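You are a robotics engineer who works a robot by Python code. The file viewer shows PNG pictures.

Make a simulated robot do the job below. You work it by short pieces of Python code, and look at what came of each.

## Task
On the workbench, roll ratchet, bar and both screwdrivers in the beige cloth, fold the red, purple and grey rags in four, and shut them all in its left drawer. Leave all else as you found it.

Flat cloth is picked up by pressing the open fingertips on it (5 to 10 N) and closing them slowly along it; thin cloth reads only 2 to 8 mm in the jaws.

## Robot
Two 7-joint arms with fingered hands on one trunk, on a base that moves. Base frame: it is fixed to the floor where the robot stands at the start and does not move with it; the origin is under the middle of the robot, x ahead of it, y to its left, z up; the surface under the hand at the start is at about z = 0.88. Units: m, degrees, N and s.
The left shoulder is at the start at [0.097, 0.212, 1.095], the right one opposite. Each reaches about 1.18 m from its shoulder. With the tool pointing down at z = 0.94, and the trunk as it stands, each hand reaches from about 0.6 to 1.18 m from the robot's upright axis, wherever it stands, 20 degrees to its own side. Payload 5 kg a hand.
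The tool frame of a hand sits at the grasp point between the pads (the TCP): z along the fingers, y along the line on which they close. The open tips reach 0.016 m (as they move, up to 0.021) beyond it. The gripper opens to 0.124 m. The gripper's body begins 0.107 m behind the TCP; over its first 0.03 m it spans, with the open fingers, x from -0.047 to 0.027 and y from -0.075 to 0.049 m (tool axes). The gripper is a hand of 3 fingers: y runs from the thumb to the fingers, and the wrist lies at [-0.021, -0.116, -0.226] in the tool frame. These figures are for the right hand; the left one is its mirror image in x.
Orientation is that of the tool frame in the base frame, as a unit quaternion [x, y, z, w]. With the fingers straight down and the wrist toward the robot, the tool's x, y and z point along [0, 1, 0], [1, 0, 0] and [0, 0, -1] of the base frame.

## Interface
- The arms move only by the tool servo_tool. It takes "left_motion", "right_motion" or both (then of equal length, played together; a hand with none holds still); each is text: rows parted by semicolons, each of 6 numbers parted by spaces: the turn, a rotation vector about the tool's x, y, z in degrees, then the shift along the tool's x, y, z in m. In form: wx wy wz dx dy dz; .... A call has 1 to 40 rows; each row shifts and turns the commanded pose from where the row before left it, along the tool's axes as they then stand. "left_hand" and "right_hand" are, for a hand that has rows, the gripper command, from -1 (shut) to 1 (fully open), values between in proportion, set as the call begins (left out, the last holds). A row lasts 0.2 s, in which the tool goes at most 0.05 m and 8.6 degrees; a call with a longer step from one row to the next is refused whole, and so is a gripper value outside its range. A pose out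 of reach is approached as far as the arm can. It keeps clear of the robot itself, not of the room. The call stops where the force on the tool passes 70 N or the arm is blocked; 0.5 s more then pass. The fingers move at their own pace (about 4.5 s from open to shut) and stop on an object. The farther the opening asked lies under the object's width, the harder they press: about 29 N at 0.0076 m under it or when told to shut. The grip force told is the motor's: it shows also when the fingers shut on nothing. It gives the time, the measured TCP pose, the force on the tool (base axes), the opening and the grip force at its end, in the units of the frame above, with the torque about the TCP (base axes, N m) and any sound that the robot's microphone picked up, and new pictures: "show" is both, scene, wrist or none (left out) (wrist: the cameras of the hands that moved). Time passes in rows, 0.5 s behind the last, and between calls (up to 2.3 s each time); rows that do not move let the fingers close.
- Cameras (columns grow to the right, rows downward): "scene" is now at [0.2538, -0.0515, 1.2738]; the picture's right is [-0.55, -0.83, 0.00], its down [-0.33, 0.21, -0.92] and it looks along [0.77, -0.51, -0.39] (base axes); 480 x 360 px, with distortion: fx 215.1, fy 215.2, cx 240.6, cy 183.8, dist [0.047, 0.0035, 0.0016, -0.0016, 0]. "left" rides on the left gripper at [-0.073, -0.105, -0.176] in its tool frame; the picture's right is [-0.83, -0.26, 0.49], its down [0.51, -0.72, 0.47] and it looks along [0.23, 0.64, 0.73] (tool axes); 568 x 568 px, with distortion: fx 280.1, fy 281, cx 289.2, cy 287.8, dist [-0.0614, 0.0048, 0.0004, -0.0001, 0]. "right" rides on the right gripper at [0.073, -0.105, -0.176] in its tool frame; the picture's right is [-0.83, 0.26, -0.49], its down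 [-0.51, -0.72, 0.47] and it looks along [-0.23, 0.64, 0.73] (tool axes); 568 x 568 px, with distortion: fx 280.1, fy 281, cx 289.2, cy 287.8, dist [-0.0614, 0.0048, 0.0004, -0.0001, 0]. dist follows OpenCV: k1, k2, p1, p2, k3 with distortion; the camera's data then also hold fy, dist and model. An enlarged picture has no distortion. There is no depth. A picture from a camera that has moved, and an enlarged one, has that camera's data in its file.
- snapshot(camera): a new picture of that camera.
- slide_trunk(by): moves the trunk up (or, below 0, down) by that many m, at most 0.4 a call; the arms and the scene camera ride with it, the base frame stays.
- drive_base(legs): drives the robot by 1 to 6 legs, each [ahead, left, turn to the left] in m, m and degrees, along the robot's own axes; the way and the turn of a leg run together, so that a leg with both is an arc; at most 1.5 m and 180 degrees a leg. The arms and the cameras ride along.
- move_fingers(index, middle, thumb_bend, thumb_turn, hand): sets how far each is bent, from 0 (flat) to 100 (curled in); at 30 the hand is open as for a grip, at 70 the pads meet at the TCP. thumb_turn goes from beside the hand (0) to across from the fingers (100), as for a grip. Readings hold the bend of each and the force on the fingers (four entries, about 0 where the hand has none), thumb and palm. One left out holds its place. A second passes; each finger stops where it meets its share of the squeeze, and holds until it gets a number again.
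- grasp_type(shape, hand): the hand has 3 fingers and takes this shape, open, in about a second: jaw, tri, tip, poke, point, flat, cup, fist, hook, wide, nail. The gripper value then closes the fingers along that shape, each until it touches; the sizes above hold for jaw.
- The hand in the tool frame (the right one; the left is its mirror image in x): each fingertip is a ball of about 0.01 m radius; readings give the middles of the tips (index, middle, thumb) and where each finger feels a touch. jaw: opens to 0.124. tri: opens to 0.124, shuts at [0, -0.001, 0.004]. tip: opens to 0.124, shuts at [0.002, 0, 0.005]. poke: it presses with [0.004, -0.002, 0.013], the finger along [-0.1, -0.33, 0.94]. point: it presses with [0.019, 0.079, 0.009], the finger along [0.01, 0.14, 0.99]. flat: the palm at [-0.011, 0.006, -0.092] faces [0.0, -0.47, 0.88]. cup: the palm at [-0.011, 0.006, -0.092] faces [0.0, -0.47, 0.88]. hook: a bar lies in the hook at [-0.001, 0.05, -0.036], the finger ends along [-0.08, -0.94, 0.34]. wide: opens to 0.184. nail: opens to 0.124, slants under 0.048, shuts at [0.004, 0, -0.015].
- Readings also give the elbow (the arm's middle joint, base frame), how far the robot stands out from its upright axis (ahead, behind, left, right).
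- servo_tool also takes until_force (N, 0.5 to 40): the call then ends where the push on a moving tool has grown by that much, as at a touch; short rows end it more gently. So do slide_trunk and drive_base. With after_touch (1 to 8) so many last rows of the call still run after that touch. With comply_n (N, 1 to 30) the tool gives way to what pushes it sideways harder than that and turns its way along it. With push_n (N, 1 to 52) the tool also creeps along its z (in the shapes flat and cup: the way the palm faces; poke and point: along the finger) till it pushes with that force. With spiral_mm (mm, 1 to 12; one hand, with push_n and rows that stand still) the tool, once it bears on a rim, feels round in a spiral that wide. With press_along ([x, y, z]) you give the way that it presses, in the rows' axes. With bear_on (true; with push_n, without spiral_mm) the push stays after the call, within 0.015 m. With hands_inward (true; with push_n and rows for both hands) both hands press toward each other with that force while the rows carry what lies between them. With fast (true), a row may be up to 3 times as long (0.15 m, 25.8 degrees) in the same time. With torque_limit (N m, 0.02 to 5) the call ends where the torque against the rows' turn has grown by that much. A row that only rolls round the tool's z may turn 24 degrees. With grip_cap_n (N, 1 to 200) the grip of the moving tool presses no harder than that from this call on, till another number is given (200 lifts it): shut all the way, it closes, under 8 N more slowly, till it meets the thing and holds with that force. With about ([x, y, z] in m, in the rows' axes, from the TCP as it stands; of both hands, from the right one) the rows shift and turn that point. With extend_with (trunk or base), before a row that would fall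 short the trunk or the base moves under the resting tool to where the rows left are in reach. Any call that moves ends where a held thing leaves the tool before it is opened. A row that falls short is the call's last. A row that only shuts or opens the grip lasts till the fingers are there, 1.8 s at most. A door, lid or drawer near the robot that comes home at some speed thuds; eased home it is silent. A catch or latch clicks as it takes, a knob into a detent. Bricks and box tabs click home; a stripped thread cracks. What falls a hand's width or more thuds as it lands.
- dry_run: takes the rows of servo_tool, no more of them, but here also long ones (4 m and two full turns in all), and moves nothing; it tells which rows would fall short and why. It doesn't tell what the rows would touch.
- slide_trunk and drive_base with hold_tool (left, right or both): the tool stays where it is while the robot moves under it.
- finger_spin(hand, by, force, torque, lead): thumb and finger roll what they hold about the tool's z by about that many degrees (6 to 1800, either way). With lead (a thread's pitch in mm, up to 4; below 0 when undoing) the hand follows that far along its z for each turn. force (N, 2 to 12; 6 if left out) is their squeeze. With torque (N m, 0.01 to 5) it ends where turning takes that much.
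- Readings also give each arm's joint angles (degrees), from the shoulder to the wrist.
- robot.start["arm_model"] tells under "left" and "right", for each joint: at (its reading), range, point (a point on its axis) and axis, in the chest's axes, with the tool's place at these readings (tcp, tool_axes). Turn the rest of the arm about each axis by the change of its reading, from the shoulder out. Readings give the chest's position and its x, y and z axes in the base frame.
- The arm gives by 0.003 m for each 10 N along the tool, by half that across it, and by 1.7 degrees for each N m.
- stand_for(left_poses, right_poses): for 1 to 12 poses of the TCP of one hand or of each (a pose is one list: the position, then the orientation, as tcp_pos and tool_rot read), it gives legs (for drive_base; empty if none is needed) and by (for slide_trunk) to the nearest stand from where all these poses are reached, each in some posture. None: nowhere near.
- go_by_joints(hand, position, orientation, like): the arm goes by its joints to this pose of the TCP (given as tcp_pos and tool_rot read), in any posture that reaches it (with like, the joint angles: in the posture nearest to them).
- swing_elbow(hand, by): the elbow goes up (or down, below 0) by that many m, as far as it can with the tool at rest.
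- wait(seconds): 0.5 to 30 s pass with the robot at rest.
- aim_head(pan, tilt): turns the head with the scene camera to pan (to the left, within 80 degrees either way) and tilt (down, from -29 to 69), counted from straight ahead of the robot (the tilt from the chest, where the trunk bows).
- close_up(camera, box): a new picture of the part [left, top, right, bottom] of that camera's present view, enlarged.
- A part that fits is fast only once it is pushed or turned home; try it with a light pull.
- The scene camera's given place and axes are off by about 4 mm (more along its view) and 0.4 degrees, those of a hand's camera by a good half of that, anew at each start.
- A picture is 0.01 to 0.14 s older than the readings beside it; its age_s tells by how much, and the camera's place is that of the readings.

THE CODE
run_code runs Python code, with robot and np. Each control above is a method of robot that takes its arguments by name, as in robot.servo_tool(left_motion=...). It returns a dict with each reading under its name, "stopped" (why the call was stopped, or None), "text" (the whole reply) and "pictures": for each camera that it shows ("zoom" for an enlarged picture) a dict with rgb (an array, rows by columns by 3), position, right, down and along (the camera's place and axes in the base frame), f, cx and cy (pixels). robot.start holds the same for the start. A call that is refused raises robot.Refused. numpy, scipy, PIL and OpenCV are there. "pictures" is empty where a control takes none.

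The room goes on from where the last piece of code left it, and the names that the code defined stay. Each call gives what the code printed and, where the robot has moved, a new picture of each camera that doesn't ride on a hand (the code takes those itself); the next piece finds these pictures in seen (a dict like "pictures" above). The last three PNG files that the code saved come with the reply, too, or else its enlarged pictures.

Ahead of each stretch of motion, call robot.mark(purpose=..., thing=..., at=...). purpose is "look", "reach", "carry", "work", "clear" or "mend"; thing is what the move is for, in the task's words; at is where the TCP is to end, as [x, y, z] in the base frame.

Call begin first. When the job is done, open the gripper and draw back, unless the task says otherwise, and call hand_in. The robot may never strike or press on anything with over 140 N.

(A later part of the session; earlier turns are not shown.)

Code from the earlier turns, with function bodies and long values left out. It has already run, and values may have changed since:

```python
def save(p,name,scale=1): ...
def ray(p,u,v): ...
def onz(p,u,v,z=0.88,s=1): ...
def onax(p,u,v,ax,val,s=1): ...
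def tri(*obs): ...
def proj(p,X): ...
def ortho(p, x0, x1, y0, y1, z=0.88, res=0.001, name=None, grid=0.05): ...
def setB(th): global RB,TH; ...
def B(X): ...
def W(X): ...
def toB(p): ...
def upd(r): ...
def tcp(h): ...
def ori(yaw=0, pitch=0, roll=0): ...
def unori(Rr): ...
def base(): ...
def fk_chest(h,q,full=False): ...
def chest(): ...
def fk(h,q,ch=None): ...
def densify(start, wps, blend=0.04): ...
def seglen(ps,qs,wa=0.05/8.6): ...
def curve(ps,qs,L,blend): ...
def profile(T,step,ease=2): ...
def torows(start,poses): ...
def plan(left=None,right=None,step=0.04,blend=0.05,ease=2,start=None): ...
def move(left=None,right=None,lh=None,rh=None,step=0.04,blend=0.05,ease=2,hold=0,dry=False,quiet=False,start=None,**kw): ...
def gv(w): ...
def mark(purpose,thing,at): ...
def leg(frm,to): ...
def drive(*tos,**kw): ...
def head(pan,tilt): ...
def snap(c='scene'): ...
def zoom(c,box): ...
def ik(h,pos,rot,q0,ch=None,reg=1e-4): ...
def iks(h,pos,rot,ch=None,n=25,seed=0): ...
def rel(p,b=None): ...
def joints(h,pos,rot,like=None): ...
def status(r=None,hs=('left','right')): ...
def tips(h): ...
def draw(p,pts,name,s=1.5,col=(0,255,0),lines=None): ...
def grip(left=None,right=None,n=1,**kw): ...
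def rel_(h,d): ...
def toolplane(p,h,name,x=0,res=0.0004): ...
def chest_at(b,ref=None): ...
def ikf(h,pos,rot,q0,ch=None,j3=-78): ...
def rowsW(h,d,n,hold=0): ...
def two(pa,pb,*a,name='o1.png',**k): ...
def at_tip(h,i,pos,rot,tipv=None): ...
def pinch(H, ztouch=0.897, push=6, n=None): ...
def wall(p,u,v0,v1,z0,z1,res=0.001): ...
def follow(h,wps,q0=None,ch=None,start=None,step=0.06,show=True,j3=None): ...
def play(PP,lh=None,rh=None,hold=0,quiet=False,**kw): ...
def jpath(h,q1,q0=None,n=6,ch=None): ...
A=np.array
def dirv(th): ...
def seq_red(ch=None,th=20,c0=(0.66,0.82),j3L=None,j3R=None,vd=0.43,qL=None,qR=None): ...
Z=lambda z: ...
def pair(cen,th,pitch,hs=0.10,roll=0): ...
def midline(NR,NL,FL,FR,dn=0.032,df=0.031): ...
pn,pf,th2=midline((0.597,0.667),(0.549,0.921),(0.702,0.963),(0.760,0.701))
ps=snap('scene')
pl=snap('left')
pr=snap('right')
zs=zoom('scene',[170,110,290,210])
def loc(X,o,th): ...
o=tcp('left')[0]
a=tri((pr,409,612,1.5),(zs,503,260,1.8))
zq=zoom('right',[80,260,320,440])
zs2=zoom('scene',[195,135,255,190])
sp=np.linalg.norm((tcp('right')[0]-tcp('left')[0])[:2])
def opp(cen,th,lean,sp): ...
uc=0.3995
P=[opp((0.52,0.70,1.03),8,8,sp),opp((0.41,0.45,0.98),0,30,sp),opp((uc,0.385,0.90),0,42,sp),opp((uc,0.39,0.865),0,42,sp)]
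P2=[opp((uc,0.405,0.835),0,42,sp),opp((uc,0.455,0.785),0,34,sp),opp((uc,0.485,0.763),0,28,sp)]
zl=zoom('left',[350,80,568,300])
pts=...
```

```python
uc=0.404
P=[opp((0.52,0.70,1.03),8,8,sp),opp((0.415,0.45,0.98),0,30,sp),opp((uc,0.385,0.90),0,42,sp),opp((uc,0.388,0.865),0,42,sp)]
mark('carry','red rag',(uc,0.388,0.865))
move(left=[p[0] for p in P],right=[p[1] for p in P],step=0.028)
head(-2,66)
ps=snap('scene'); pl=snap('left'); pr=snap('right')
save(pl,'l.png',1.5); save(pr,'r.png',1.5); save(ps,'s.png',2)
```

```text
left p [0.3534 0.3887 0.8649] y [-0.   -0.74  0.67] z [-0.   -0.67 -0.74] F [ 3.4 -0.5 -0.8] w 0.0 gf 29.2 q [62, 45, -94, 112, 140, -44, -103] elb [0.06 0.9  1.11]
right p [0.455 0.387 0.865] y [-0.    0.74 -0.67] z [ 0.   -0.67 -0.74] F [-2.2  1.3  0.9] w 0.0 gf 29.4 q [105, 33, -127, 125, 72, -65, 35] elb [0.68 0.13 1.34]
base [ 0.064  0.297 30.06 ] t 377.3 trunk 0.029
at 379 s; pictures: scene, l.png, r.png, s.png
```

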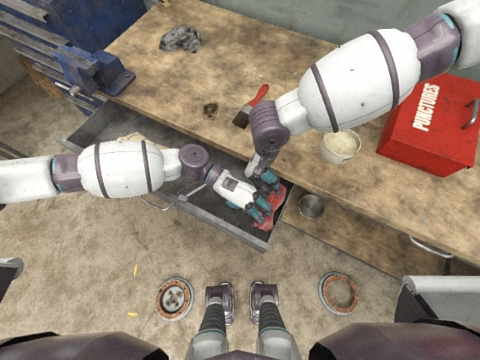

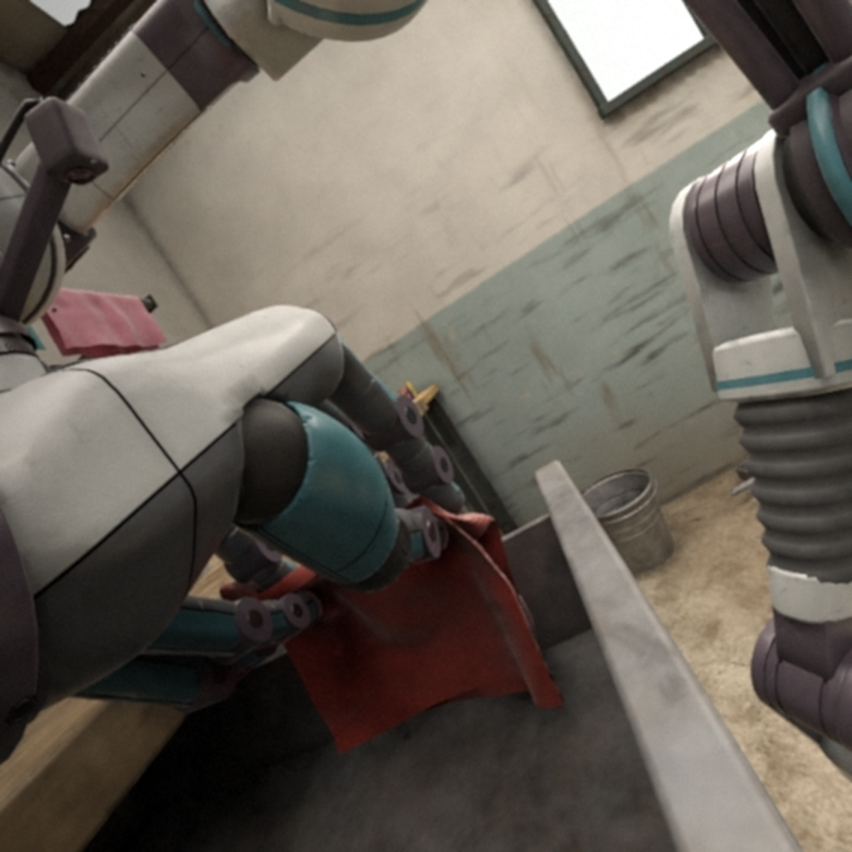

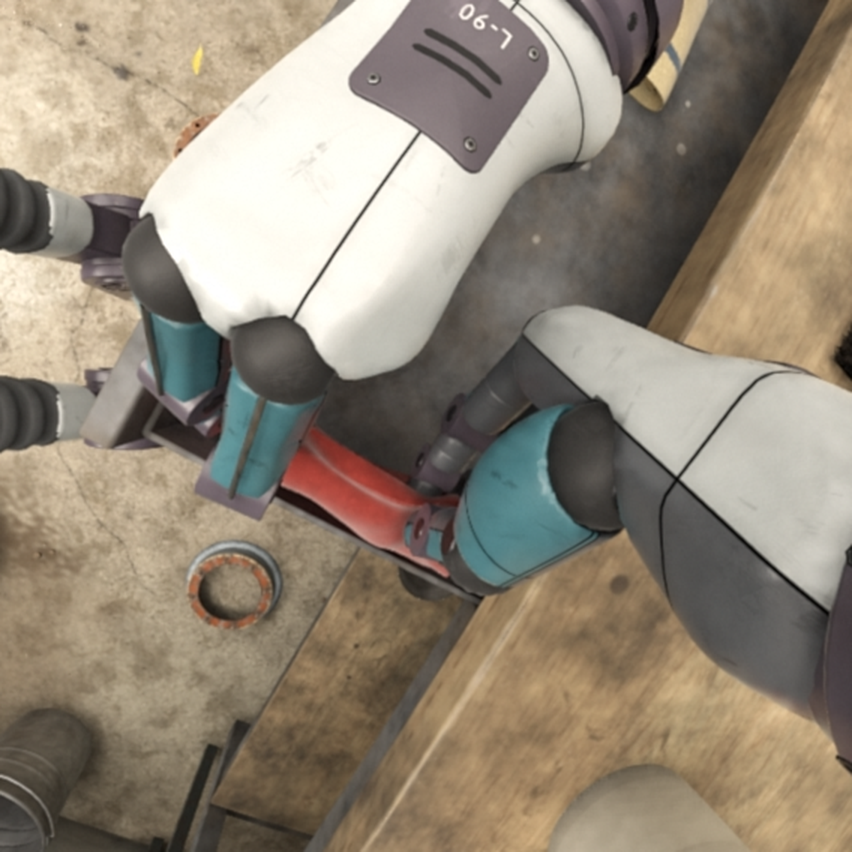

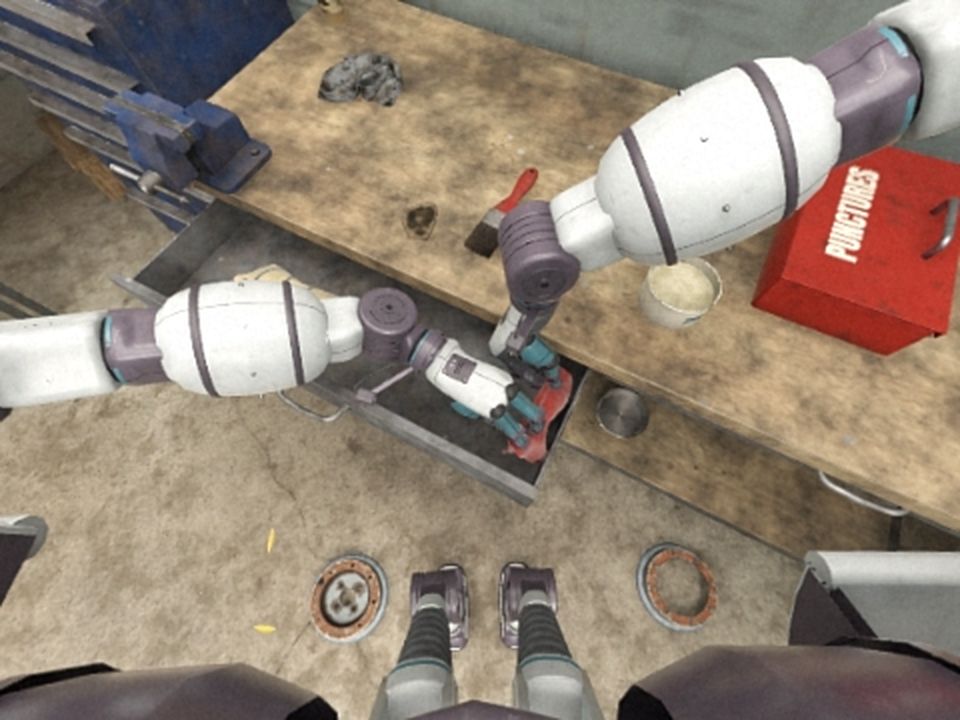

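```python
zs=zoom('scene',[235,165,305,245]); save(zs,'zs.png',1.7)
zl=zoom('left',[130,300,420,530]); save(zl,'zl.png',1.5)
print(tri((pl,560,707,1.5),(ps,505,451,2)))
for v in (0.38,0.39,0.40): print(onax(pl,341,752,1,v,1.5),onax(pl,560,707,1,v,1.5))
print(tips('left'),tips('right'))
```

```text
(array([0.3472, 0.4042, 0.7483]), [0.0008, 0.0008])
[0.5007 0.38   0.7514] [0.3552 0.38   0.7242]
[0.49 0.39 0.76] [0.3516 0.39   0.7341]
[0.4793 0.4    0.7685] [0.348  0.4    0.7441]
[[0.3406 0.3836 0.864 ]
 [0.3693 0.3806 0.8669]
 [0.3559 0.3934 0.8583]] [[0.4455 0.3917 0.8528]
 [0.47   0.3881 0.8601]
 [0.4526 0.3806 0.8672]]
at 379 s; pictures: zs.png, zl.png
```

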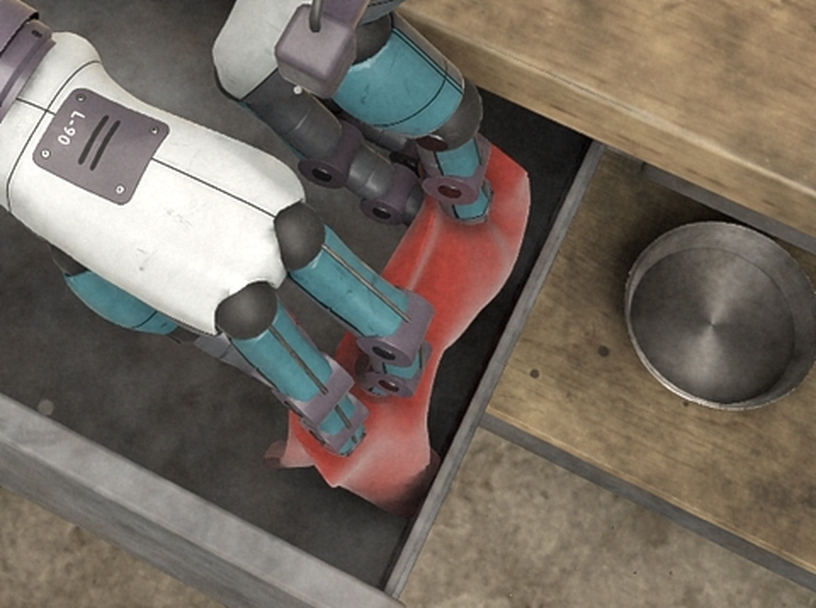

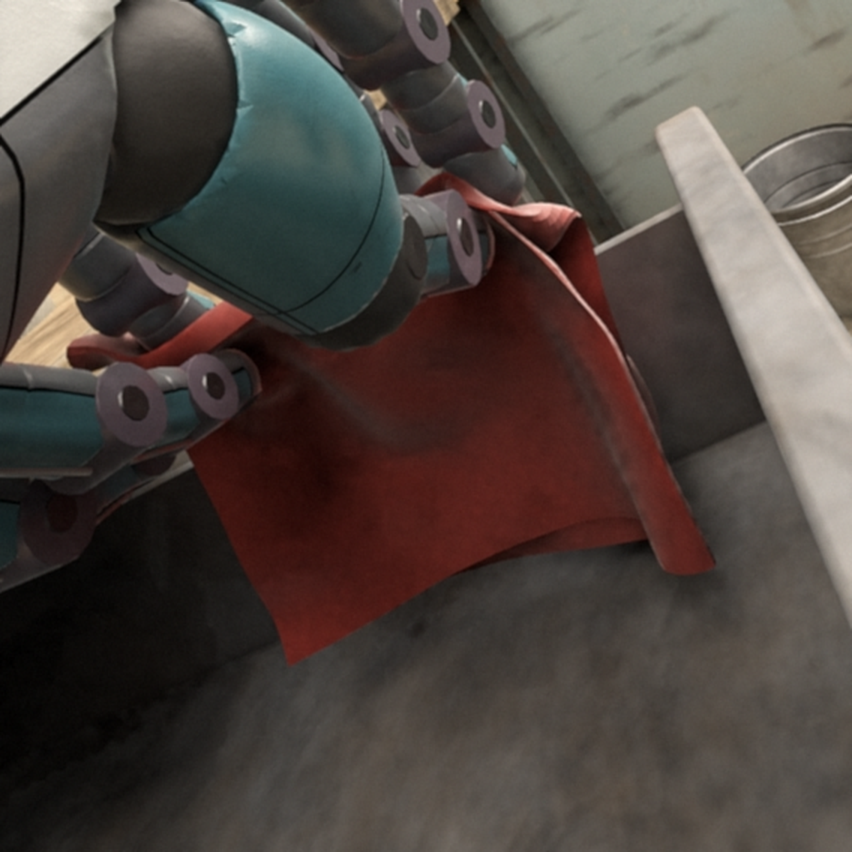

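```python
sp=0.0985
P=[opp((uc,0.374,0.858),0,43,sp),opp((uc,0.392,0.844),0,43,sp),opp((uc,0.425,0.828),0,42,sp),opp((uc,0.468,0.790),0,32,sp),opp((uc,0.497,0.764),0,25,sp)]
mark('carry','red rag',(uc,0.497,0.764))
move(left=[p[0] for p in P[:3]],right=[p[1] for p in P[:3]],step=0.012,blend=0.012)
zl=zoom('left',[130,300,420,530]); save(zl,'zl.png',1.5)
zs=zoom('scene',[225,165,305,245]); save(zs,'zs.png',1.7)
```

```text
left p [0.3548 0.4249 0.8278] y [ 0.   -0.74  0.67] z [ 0.   -0.67 -0.74] F [ 1.5 -0.  -0.9] w 0.0 gf 28.9 q [59, 46, -92, 107, 142, -49, -108] elb [0.05 0.9  1.1 ]
right p [0.4528 0.4255 0.8281] y [-0.01  0.74 -0.67] z [-0.   -0.67 -0.74] F [-0.7  0.8  0.6] w 0.0 gf 28.9 q [98, 30, -123, 118, 71, -66, 34] elb [0.67 0.16 1.29]
base [ 0.064  0.297 30.06 ] t 380.7 trunk 0.029
at 381 s; pictures: scene, zl.png, zs.png
```

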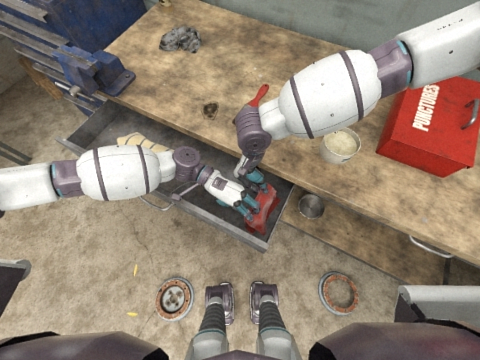

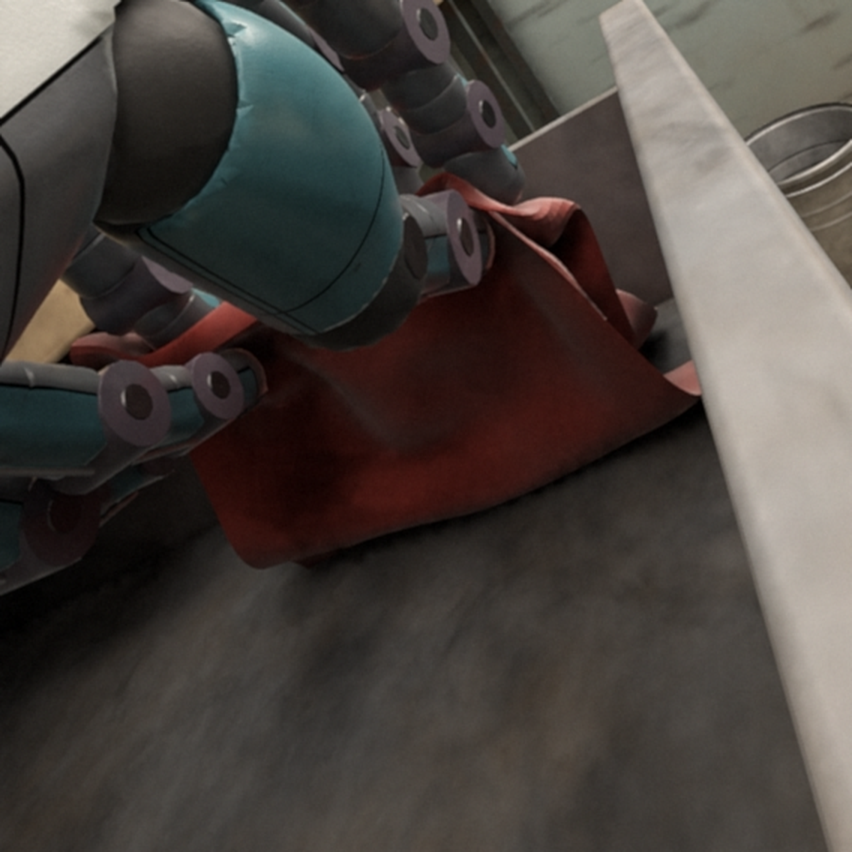

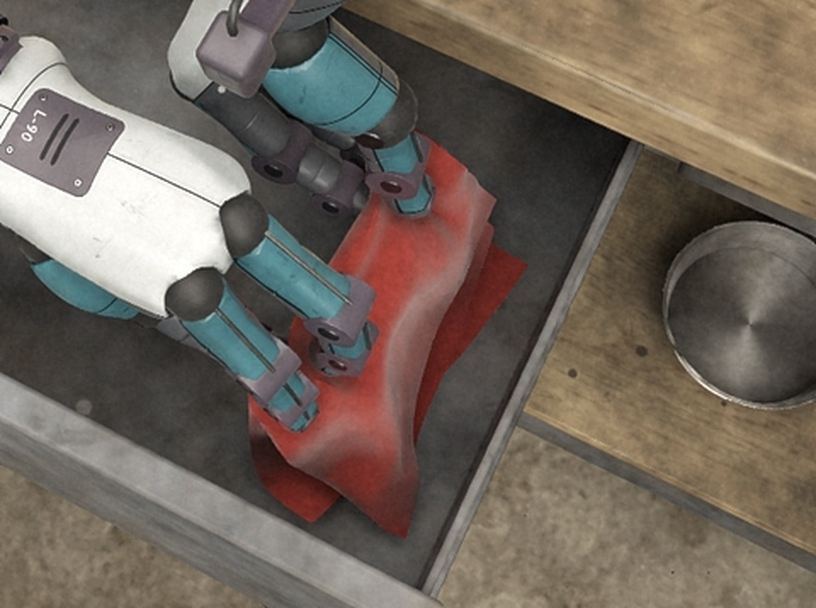

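```python
P=[opp((uc,0.470,0.792),0,32,sp),opp((uc,0.500,0.765),0,25,sp)]
move(left=[p[0] for p in P],right=[p[1] for p in P],step=0.014,blend=0.02)
zl=zoom('left',[130,200,420,490]); save(zl,'zl.png',1.5)
zs=zoom('scene',[215,160,305,245]); save(zs,'zs.png',1.7)
pr=snap('right'); save(pr,'r.png',1.5)
```

```text
left p [0.3543 0.4999 0.7643] y [ 0.   -0.9   0.43] z [ 0.   -0.43 -0.9 ] F [ 2.2 -0.1 -0.3] w 0.0 gf 29.5 q [66, 48, -100, 105, 130, -45, -102] elb [0.06 0.92 1.14]
right p [0.4542 0.4999 0.7652] y [ 0.    0.91 -0.42] z [-0.   -0.42 -0.91] F [-1.1  0.3  1. ] w 0.0 gf 28.6 q [90, 30, -120, 113, 54, -52, 38] elb [0.66 0.15 1.24]
base [ 0.064  0.297 30.06 ] t 383.6 trunk 0.029
at 384 s; pictures: scene, zl.png, zs.png, r.png
```

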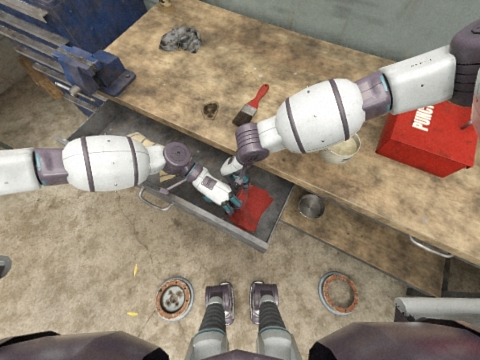

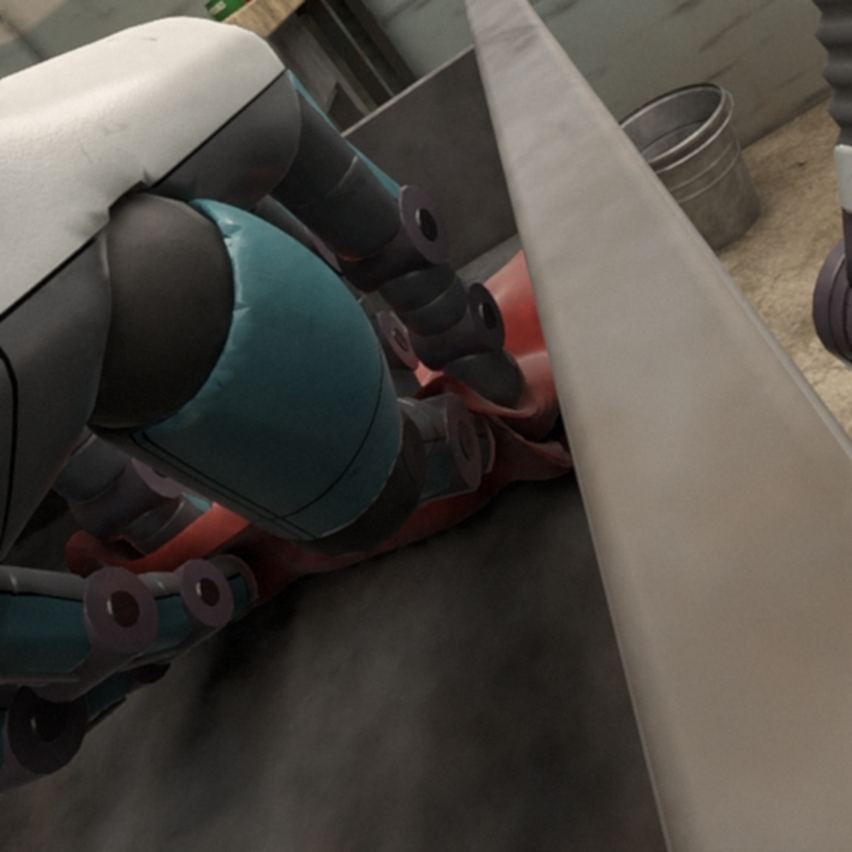

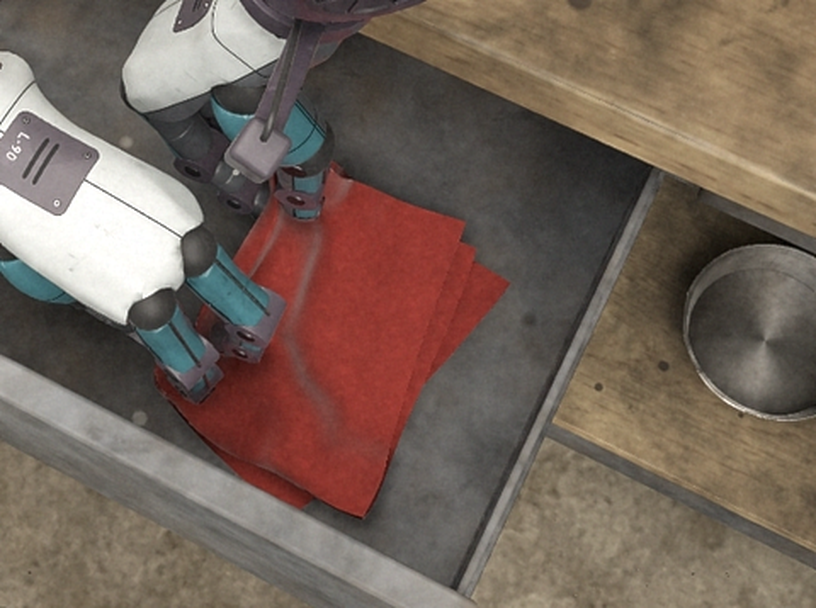

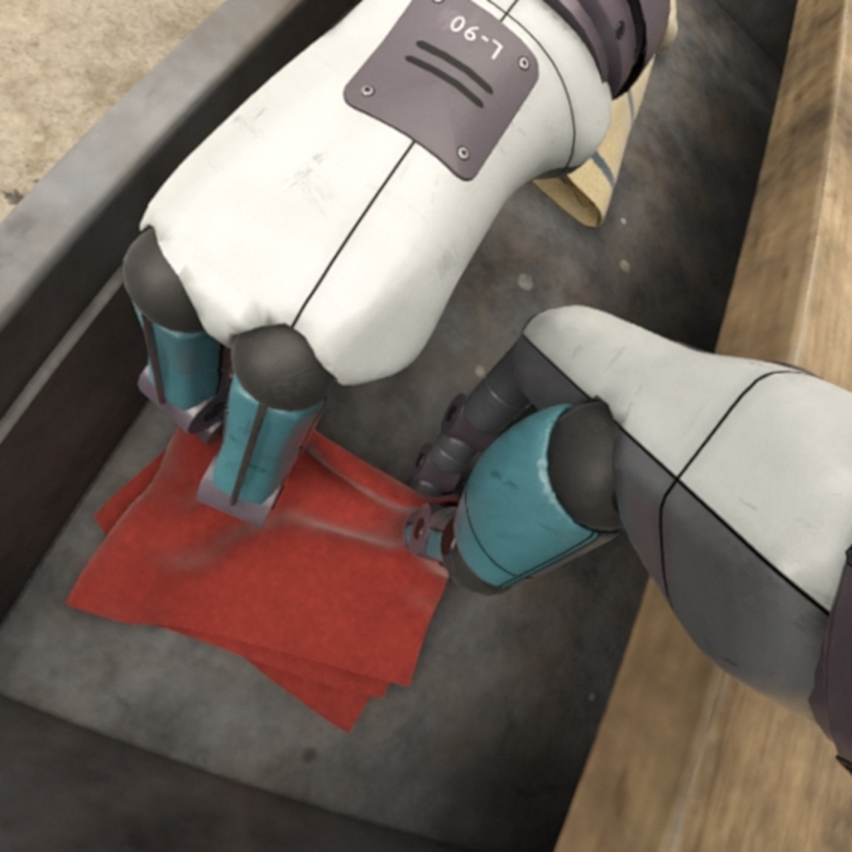

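```python
mark('clear','red rag',(uc,0.58,0.93))
d=A((0,0.018,0.004))
r=upd(robot.servo_tool(left_motion=rowsW('left',d,6),right_motion=rowsW('right',d,6),left_hand=gv(0.062),right_hand=gv(0.062)))
P=[opp((uc,0.535,0.79),0,25,sp),opp((uc,0.57,0.87),0,18,sp),opp((uc+0.01,0.60,0.95),0,10,sp+0.01)]
move(left=[p[0] for p in P],right=[p[1] for p in P],step=0.025,blend=0.03)
zs=zoom('scene',[215,160,305,245]); save(zs,'zs.png',1.7)
pr=snap('right'); save(pr,'r.png',1.5); pl=snap('left'); save(pl,'l.png',1.5)
```

```text
left p [0.3601 0.6002 0.951 ] y [ 0.   -0.99  0.17] z [-0.   -0.17 -0.99] F [ 1.   0.1 -0.5] w 0.0605 gf 0.1 q [89, 59, -100, 121, 119, -55, -76] elb [0.01 0.97 1.28]
right p [0.4678 0.5996 0.9501] y [-0.    0.99 -0.17] z [ 0.   -0.17 -0.99] F [-0.1  0.2  0.1] w 0.0612 gf 0.2 q [101, 32, -109, 121, 60, -51, 39] elb [0.67 0.14 1.32]
base [ 0.064  0.297 30.06 ] t 387.9 trunk 0.029
at 388 s; pictures: scene, zs.png, r.png, l.png
```

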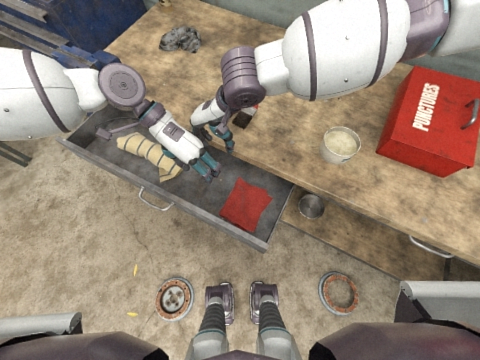

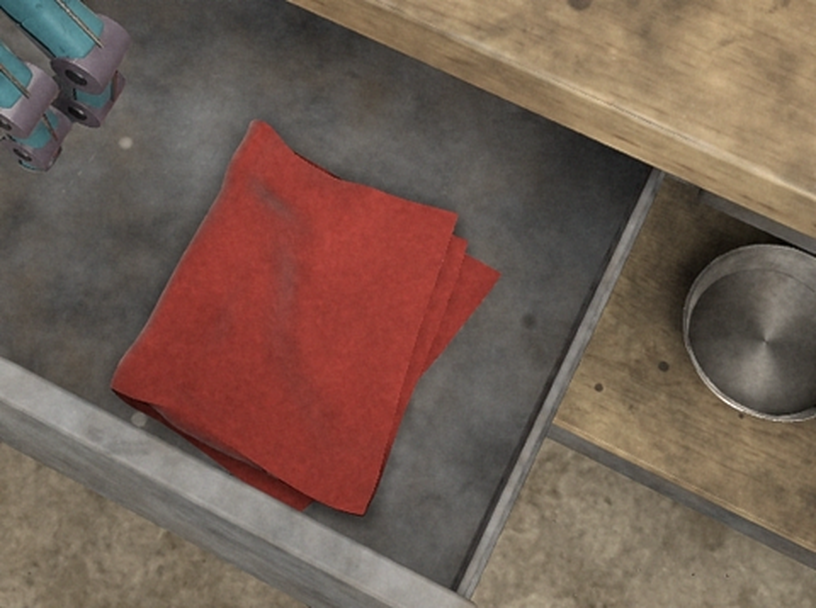

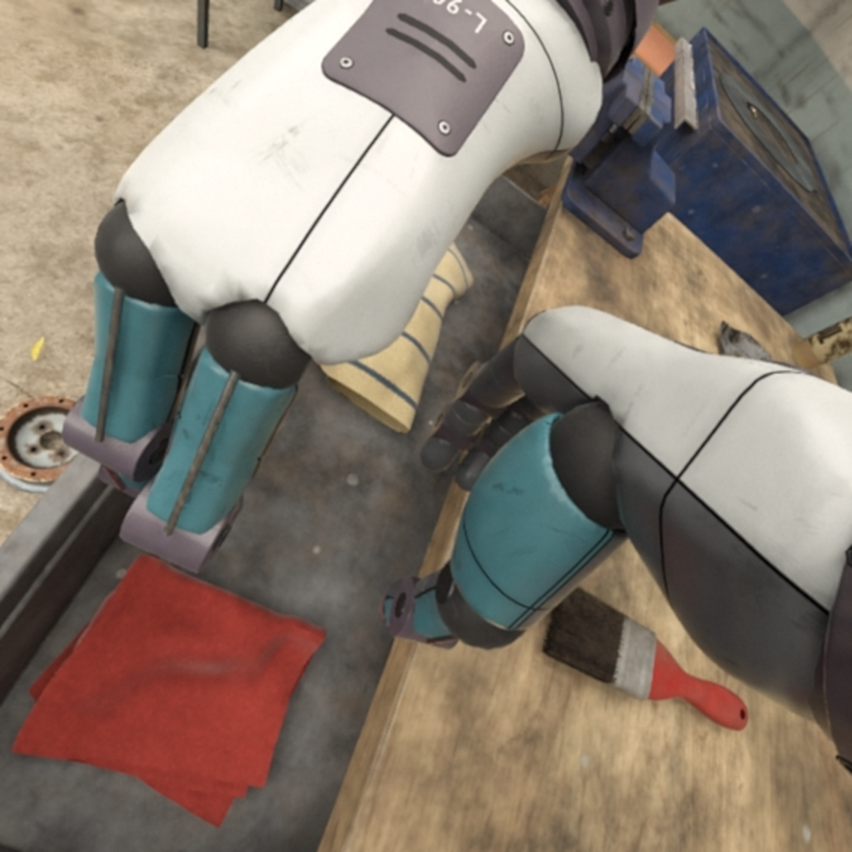

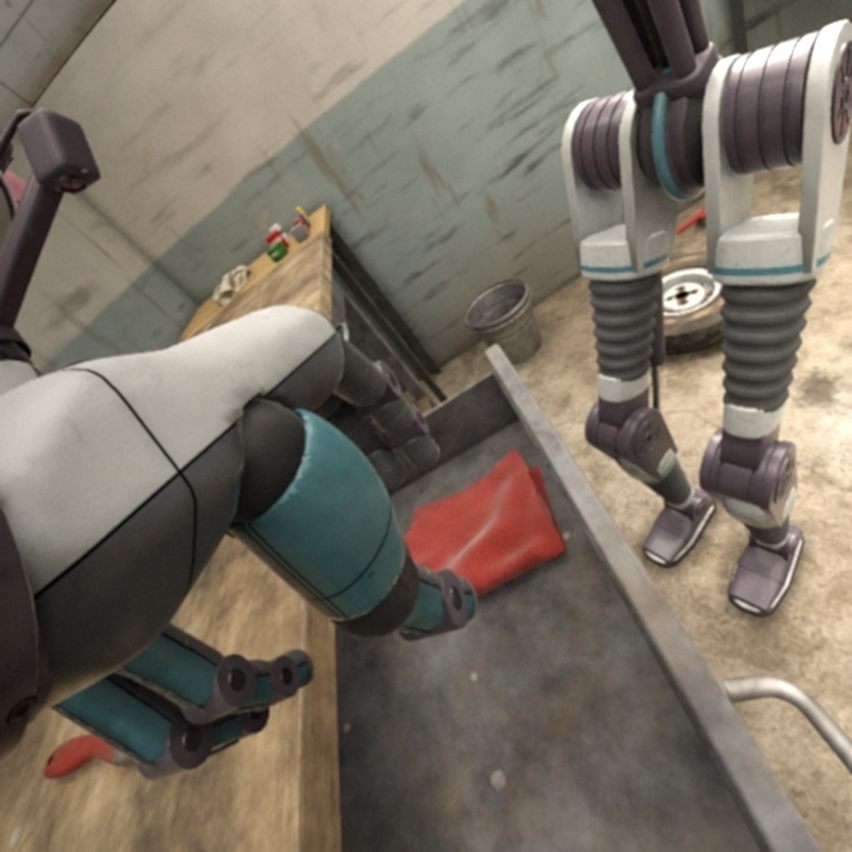

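```python
ortho(zs,0.29,0.53,0.34,0.58,z=0.74,res=0.0003,name='o.png',grid=0.02)
for nm,x,y in [('top far',457,213),('2nd far',467,240),('bottom far',500,272),('top near',364,515),('bottom near',305,511),('spine near',112,388),('spine far',260,121)]:
    print(nm,onz(zs,x,y,0.74,1.7))
zl=zoom('left',[255,285,395,410]); save(zl,'zl.png',1.5)
zq=zoom('right',[0,360,230,560]); save(zq,'zq.png',1.5)
print(tri((zs,112,388,1.7),(pr,141,556,1.5)),tri((zs,260,121,1.7),(pr,325,633,1.5)))
```

```text
top far [0.4968 0.4178 0.74  ]
2nd far [0.4855 0.4067 0.74  ]
bottom far [0.4775 0.3841 0.74  ]
top near [0.3324 0.3898 0.74  ]
bottom near [0.3206 0.4159 0.74  ]
spine near [0.3295 0.5296 0.74  ]
spine far [0.4953 0.5346 0.74  ]
(array([0.3284, 0.5307, 0.7416]), [0.0016, 0.0016]) (array([0.4903, 0.5355, 0.7455]), [0.0033, 0.0033])
at 388 s; pictures: o.png, zl.png, zq.png
```

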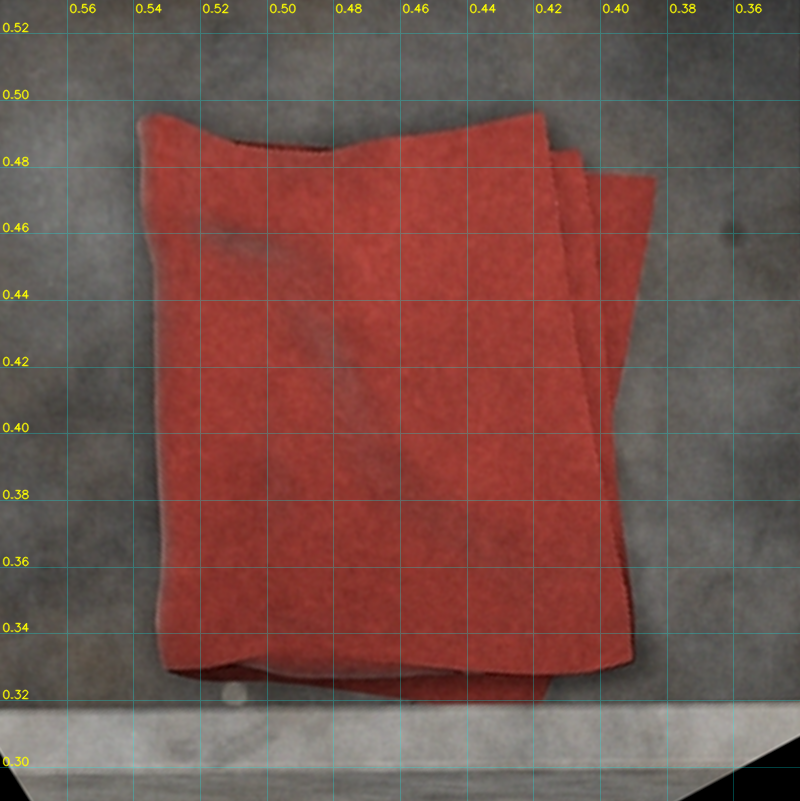

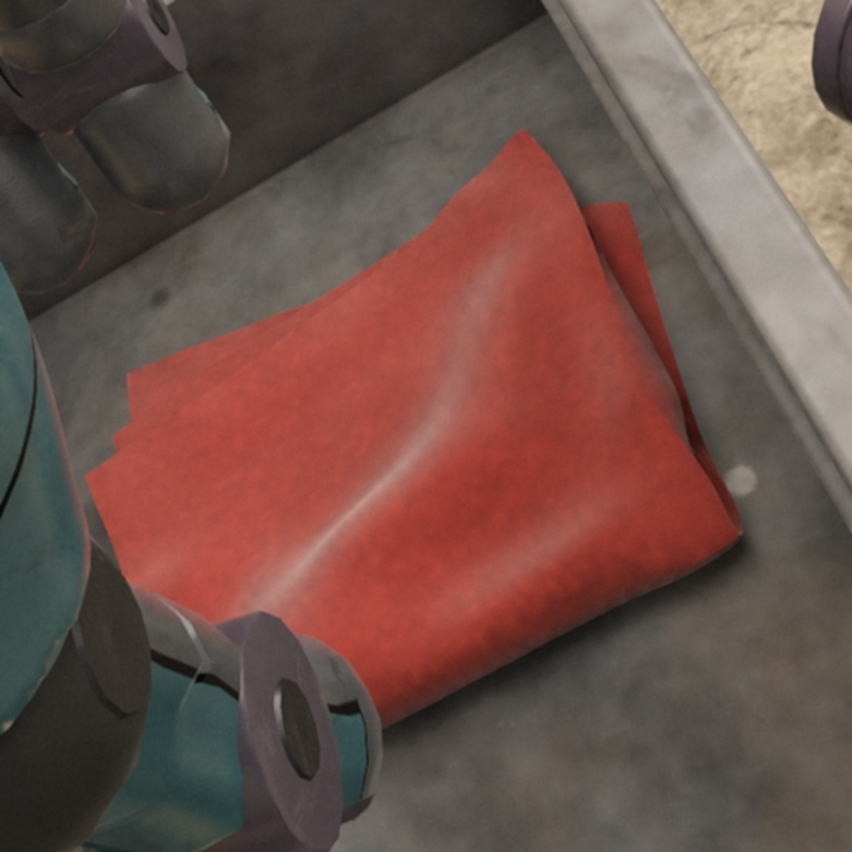

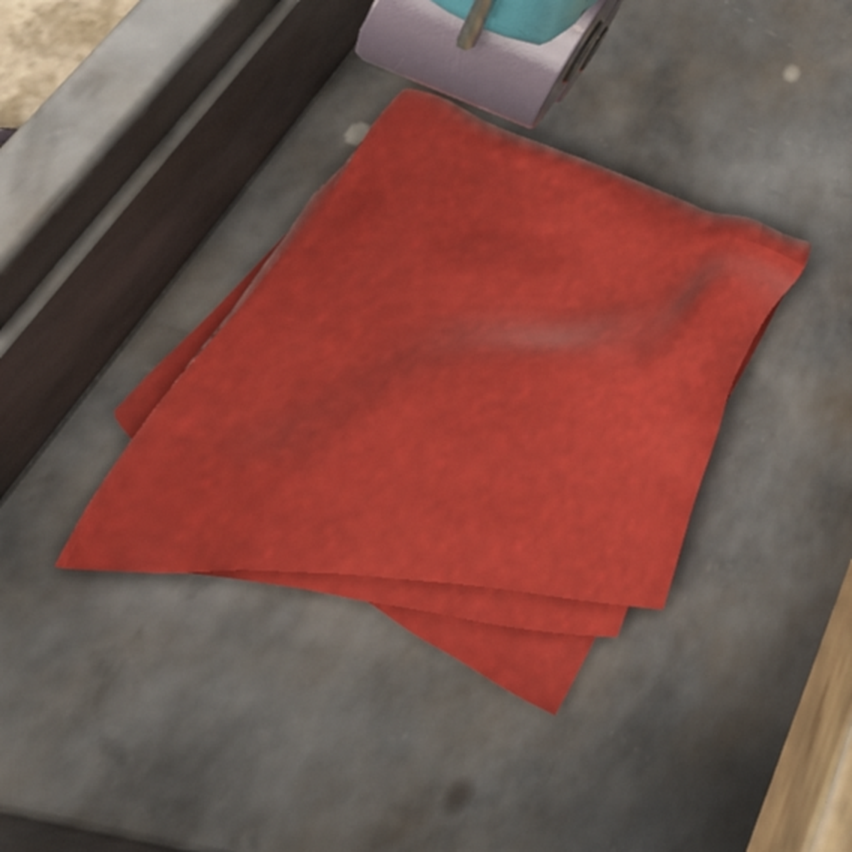

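```python
vl,vr=0.657,0.461
Lw=[(A((0.45,0.66,1.06)),ori(-60,12)),(A((0.60,0.67,1.25)),ori(-20,45)),(A((0.72,vl,1.40)),ori(0,76)),(A((0.79,vl,1.416)),ori(0,80))]
Rw=[(A((0.55,0.52,1.06)),ori(65,3)),(A((0.66,0.46,1.25)),ori(22,42)),(A((0.73,vr,1.40)),ori(0,76)),(A((0.79,vr,1.416)),ori(0,80))]
qL=follow('left',Lw+[(A((0.85,vl,1.406)),ori(0,80))]);qR=follow('right',Rw+[(A((0.85,vr,1.406)),ori(0,80))])
r=move(left=Lw,right=Rw,dry=True)
```

```text
left [0.45 0.66 1.06] err 0.0 q [ 101.   64. -100.  120.  121.  -43.  -53.] elb [-0.02  0.97  1.34] wr [0.39 0.81 1.26]
left [0.6  0.67 1.25] err 0.0 q [ 109.   64. -100.  126.   13.  -12.   78.] elb [-0.01  0.97  1.37] wr [0.38 0.77 1.33]
left [0.72  0.657 1.4  ] err 0.0 q [ 111.   47. -100.  120.  -34.  -51.  120.] elb [0.13 0.95 1.39] wr [0.47 0.68 1.34]
left [0.79  0.657 1.416] err 0.0 q [ 110.   39. -100.  109.  -40.  -51.  126.] elb [0.19 0.93 1.39] wr [0.55 0.68 1.34]
left [0.85  0.657 1.406] err 0.0 q [ 109.   33. -100.   99.  -43.  -49.  130.] elb [0.23 0.9  1.39] wr [0.61 0.68 1.33]
right [0.55 0.52 1.06] err 0.0 q [ 110.   51. -109.  135.   47.  -54.   64.] elb [ 0.65 -0.01  1.38] wr [0.52 0.4  1.28]
right [0.66 0.46 1.25] err 0.0215 q [ 122.   51. -110.  143.   18.  -96.  103.] elb [ 0.64 -0.02  1.44] wr [0.46 0.37 1.35]
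right [0.73  0.461 1.4  ] err 0.0118 q [  95.   45.  -82.  134.  -31. -114.   72.] elb [0.67 0.04 1.3 ] wr [0.48 0.44 1.34]
right [0.79  0.461 1.416] err 0.0001 q [ 119.   46. -109.  128.  -21. -113.   93.] elb [0.66 0.02 1.43] wr [0.55 0.44 1.34]
right [0.85  0.461 1.406] err 0.0 q [ 117.   48. -109.  121.  -22. -105.   96.] elb [0.66 0.01 1.42] wr [0.61 0.44 1.33]
23 rows: right hand would fall short: row 11, 12, 14 (row 11: joint 4 at its end (1 is at the shoulder); short by 0.026 m and 7.0 degrees; another posture of the arm reaches the last pose; with extend_with the robot looks for a place from which the rows are in reach)
left fingertips at the last pose, as now bent (base frame): [[0.938, 0.426, 1.456], [0.944, 0.449, 1.455], [0.926, 0.438, 1.374]]
right fingertips at the last pose, as now bent (base frame): [[0.894, 0.254, 1.457], [0.888, 0.23, 1.457], [0.877, 0.25, 1.375]]
at 388 s; pictures: scene
```

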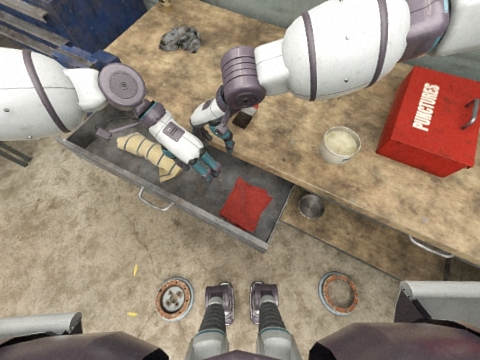

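```python
Lw=[(A((0.47,0.67,1.06)),ori(-60,12)),(A((0.65,0.69,1.23)),ori(-15,40)),(A((0.75,0.665,1.385)),ori(0,72)),(A((0.795,vl,1.4155)),ori(0,80))]
Rw=[(A((0.58,0.54,1.05)),ori(68,3)),(A((0.73,0.48,1.21)),ori(38,35)),(A((0.77,0.46,1.38)),ori(12,70)),(A((0.795,vr,1.4155)),ori(0,80))]
qR=follow('right',Rw)
r=move(left=Lw,right=Rw,dry=True)
if 'every row is in reach' in r['text']:
    mark('reach','purple rag',(0.795,0.559,1.4155))
    move(left=Lw,right=Rw,lh=gv(0.048),rh=gv(0.048))
    head(-2,30)
    ps=snap('scene'); pl=snap('left'); pr=snap('right')
    pts=[A((0.853,v,1.405)) for v in (0.40,0.433,0.461,0.657,0.684,0.72)]
    draw(pl,pts,'l.png'); draw(pr,pts,'r.png'); save(ps,'s.png',2)
```

```text
right [0.58 0.54 1.05] err 0.0 q [ 110.   50. -109.  129.   50.  -49.   57.] elb [ 0.66 -0.    1.38] wr [0.55 0.41 1.27]
right [0.73 0.48 1.21] err 0.0 q [ 117.   64. -109.  135.   15.  -61.   90.] elb [ 0.61 -0.11  1.4 ] wr [0.57 0.33 1.33]
right [0.77 0.46 1.38] err 0.0 q [ 120.   53. -109.  135.  -12. -100.   98.] elb [ 0.64 -0.03  1.43] wr [0.53 0.39 1.35]
right [0.795 0.461 1.416] err 0.0 q [ 119.   47. -109.  127.  -21. -112.   93.] elb [0.66 0.02 1.43] wr [0.55 0.44 1.34]
23 rows: every row is in reach
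left fingertips at the last pose, as now bent (base frame): [[0.944, 0.425, 1.455], [0.949, 0.448, 1.455], [0.931, 0.436, 1.374]]
right fingertips at the last pose, as now bent (base frame): [[0.899, 0.252, 1.456], [0.893, 0.229, 1.456], [0.882, 0.248, 1.375]]
left p [0.7943 0.6557 1.4154] y [ 0.18 -0.    0.98] z [ 0.98  0.   -0.18] F [ 0.3 -1.2 -0.9] w 0.0464 gf 0.1 q [66, 25, -42, 108, -20, -27, 66] elb [0.21 0.84 1.1 ]
right p [0.7939 0.4621 1.4162] y [ 0.18 -0.    0.98] z [ 0.98 -0.   -0.18] F [ 0.4 -0.3  0.3] w 0.0482 gf 0.1 q [105, 48, -93, 127, -28, -108, 83] elb [0.66 0.01 1.36]
base [ 0.064  0.297 30.06 ] t 393.3 trunk 0.029
at 395 s; pictures: scene, l.png, r.png, s.png
```

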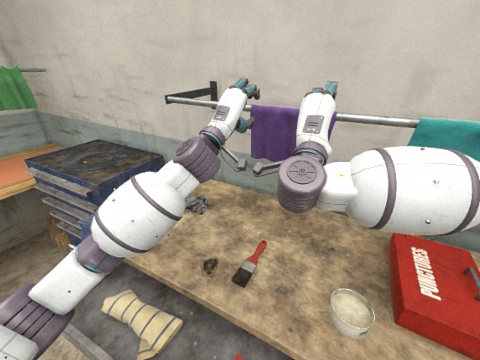

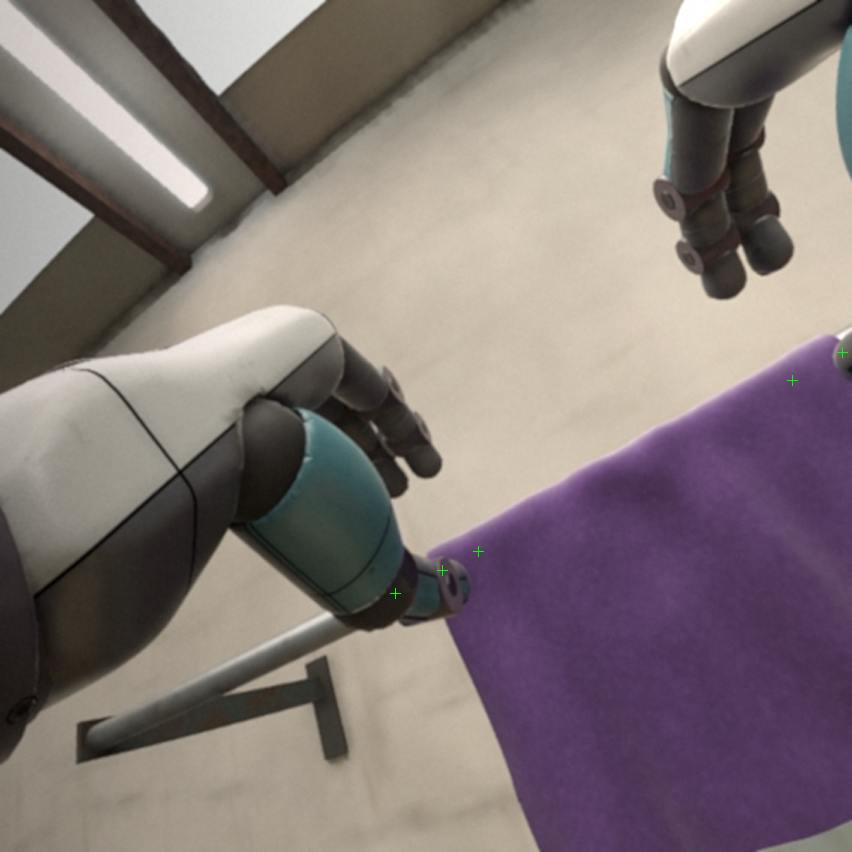

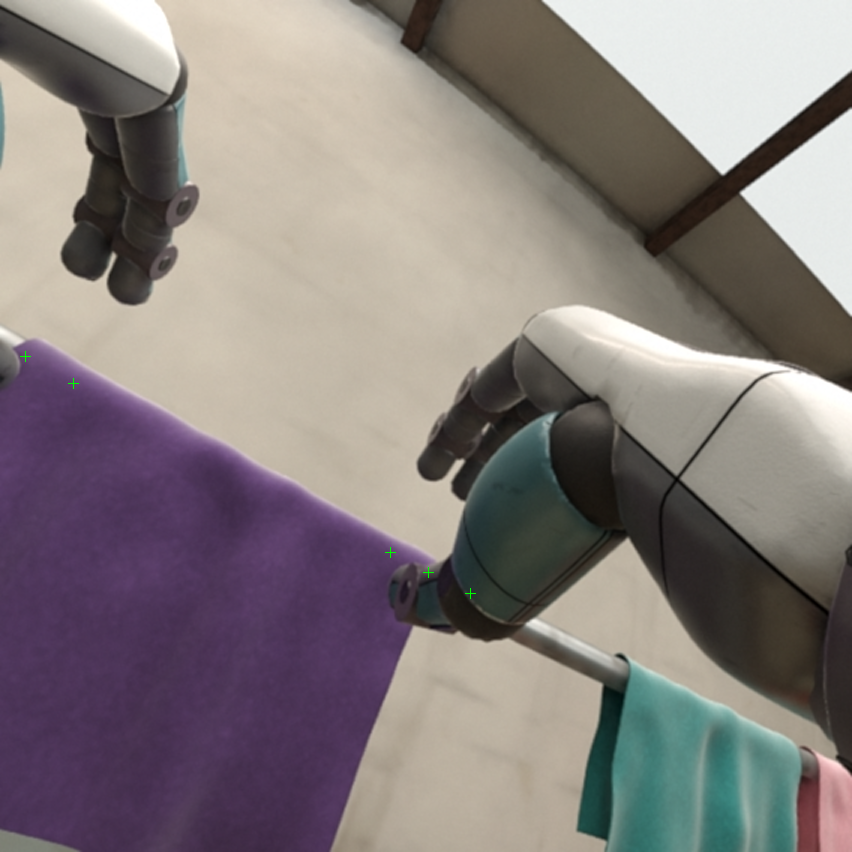

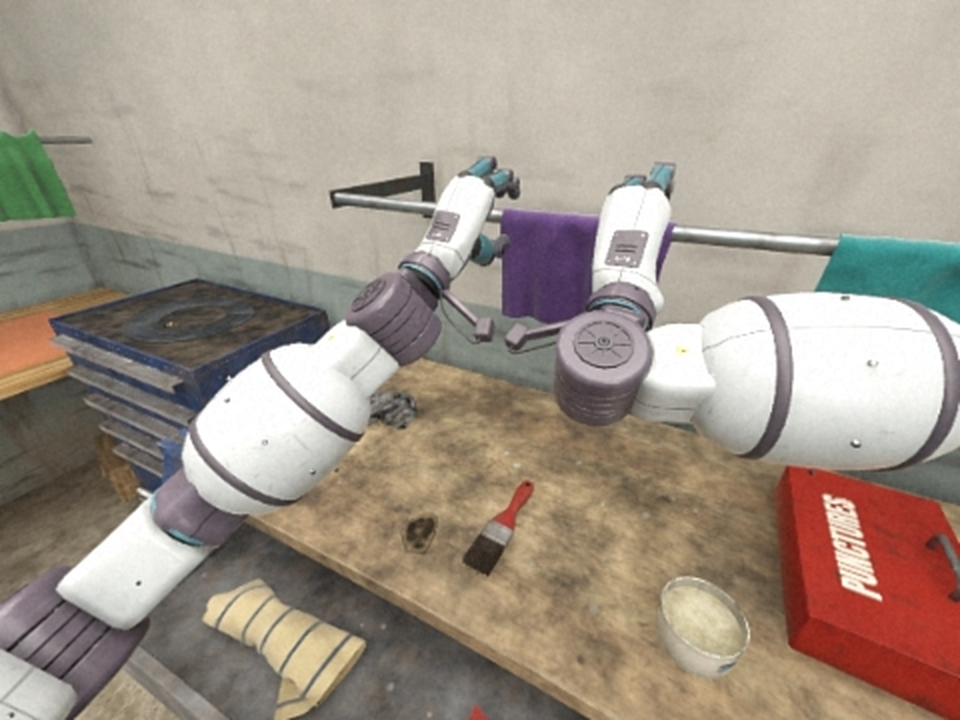

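```python
mark('reach','purple rag',(0.85,0.559,1.4055))
move(left=[(A((0.850,vl,1.4055)),ori(0,80))],right=[(A((0.850,vr,1.4055)),ori(0,80))],step=0.014,quiet=True)
r=grip(left=-1,right=-1,n=6,grip_cap_n=6)
print(tips('left'),tips('right'))
zl=zoom('left',[200,230,400,430]); zr_=zoom('right',[168,230,368,430]); save(zl,'zl.png',1.2); save(zr_,'zr.png',1.2)
zs=zoom('scene',[220,70,360,190]); save(zs,'zs.png',1.6)
```

```text
+ left_mean force : [0.42, -1.12, 0.81]
  + left_touch : [[-0.0079, 0.0074, 0.0065], None, [-0.0001, -0.0146, 0.0054]]
  + right_mean force : [-1.37, 0.11, 1.64]
  + right_touch : [None, None, [0.0003, -0.0121, 0.0095]]
left p [0.849  0.6569 1.4074] y [0.17 0.   0.99] z [ 0.99  0.   -0.17] F [ 1.1 -0.9  1.8] w 0.0137 gf 5.9 q [67, 19, -41, 99, -23, -22, 65] elb [0.25 0.8  1.1 ]
right p [0.848  0.4606 1.4072] y [0.17 0.   0.99] z [ 0.99 -0.   -0.17] F [-3.2 -0.3  2.1] w 0.0122 gf 4.5 q [104, 50, -93, 121, -29, -101, 87] elb [ 0.66 -0.    1.35]
base [ 0.064  0.297 30.06 ] t 399.5 trunk 0.029
[[0.857  0.6488 1.4221]
 [0.8578 0.6729 1.4229]
 [0.8491 0.6568 1.3823]] [[0.8563 0.4687 1.4233]
 [0.8566 0.4441 1.4242]
 [0.8499 0.4602 1.3861]]
at 400 s; pictures: scene, zl.png, zr.png, zs.png
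```

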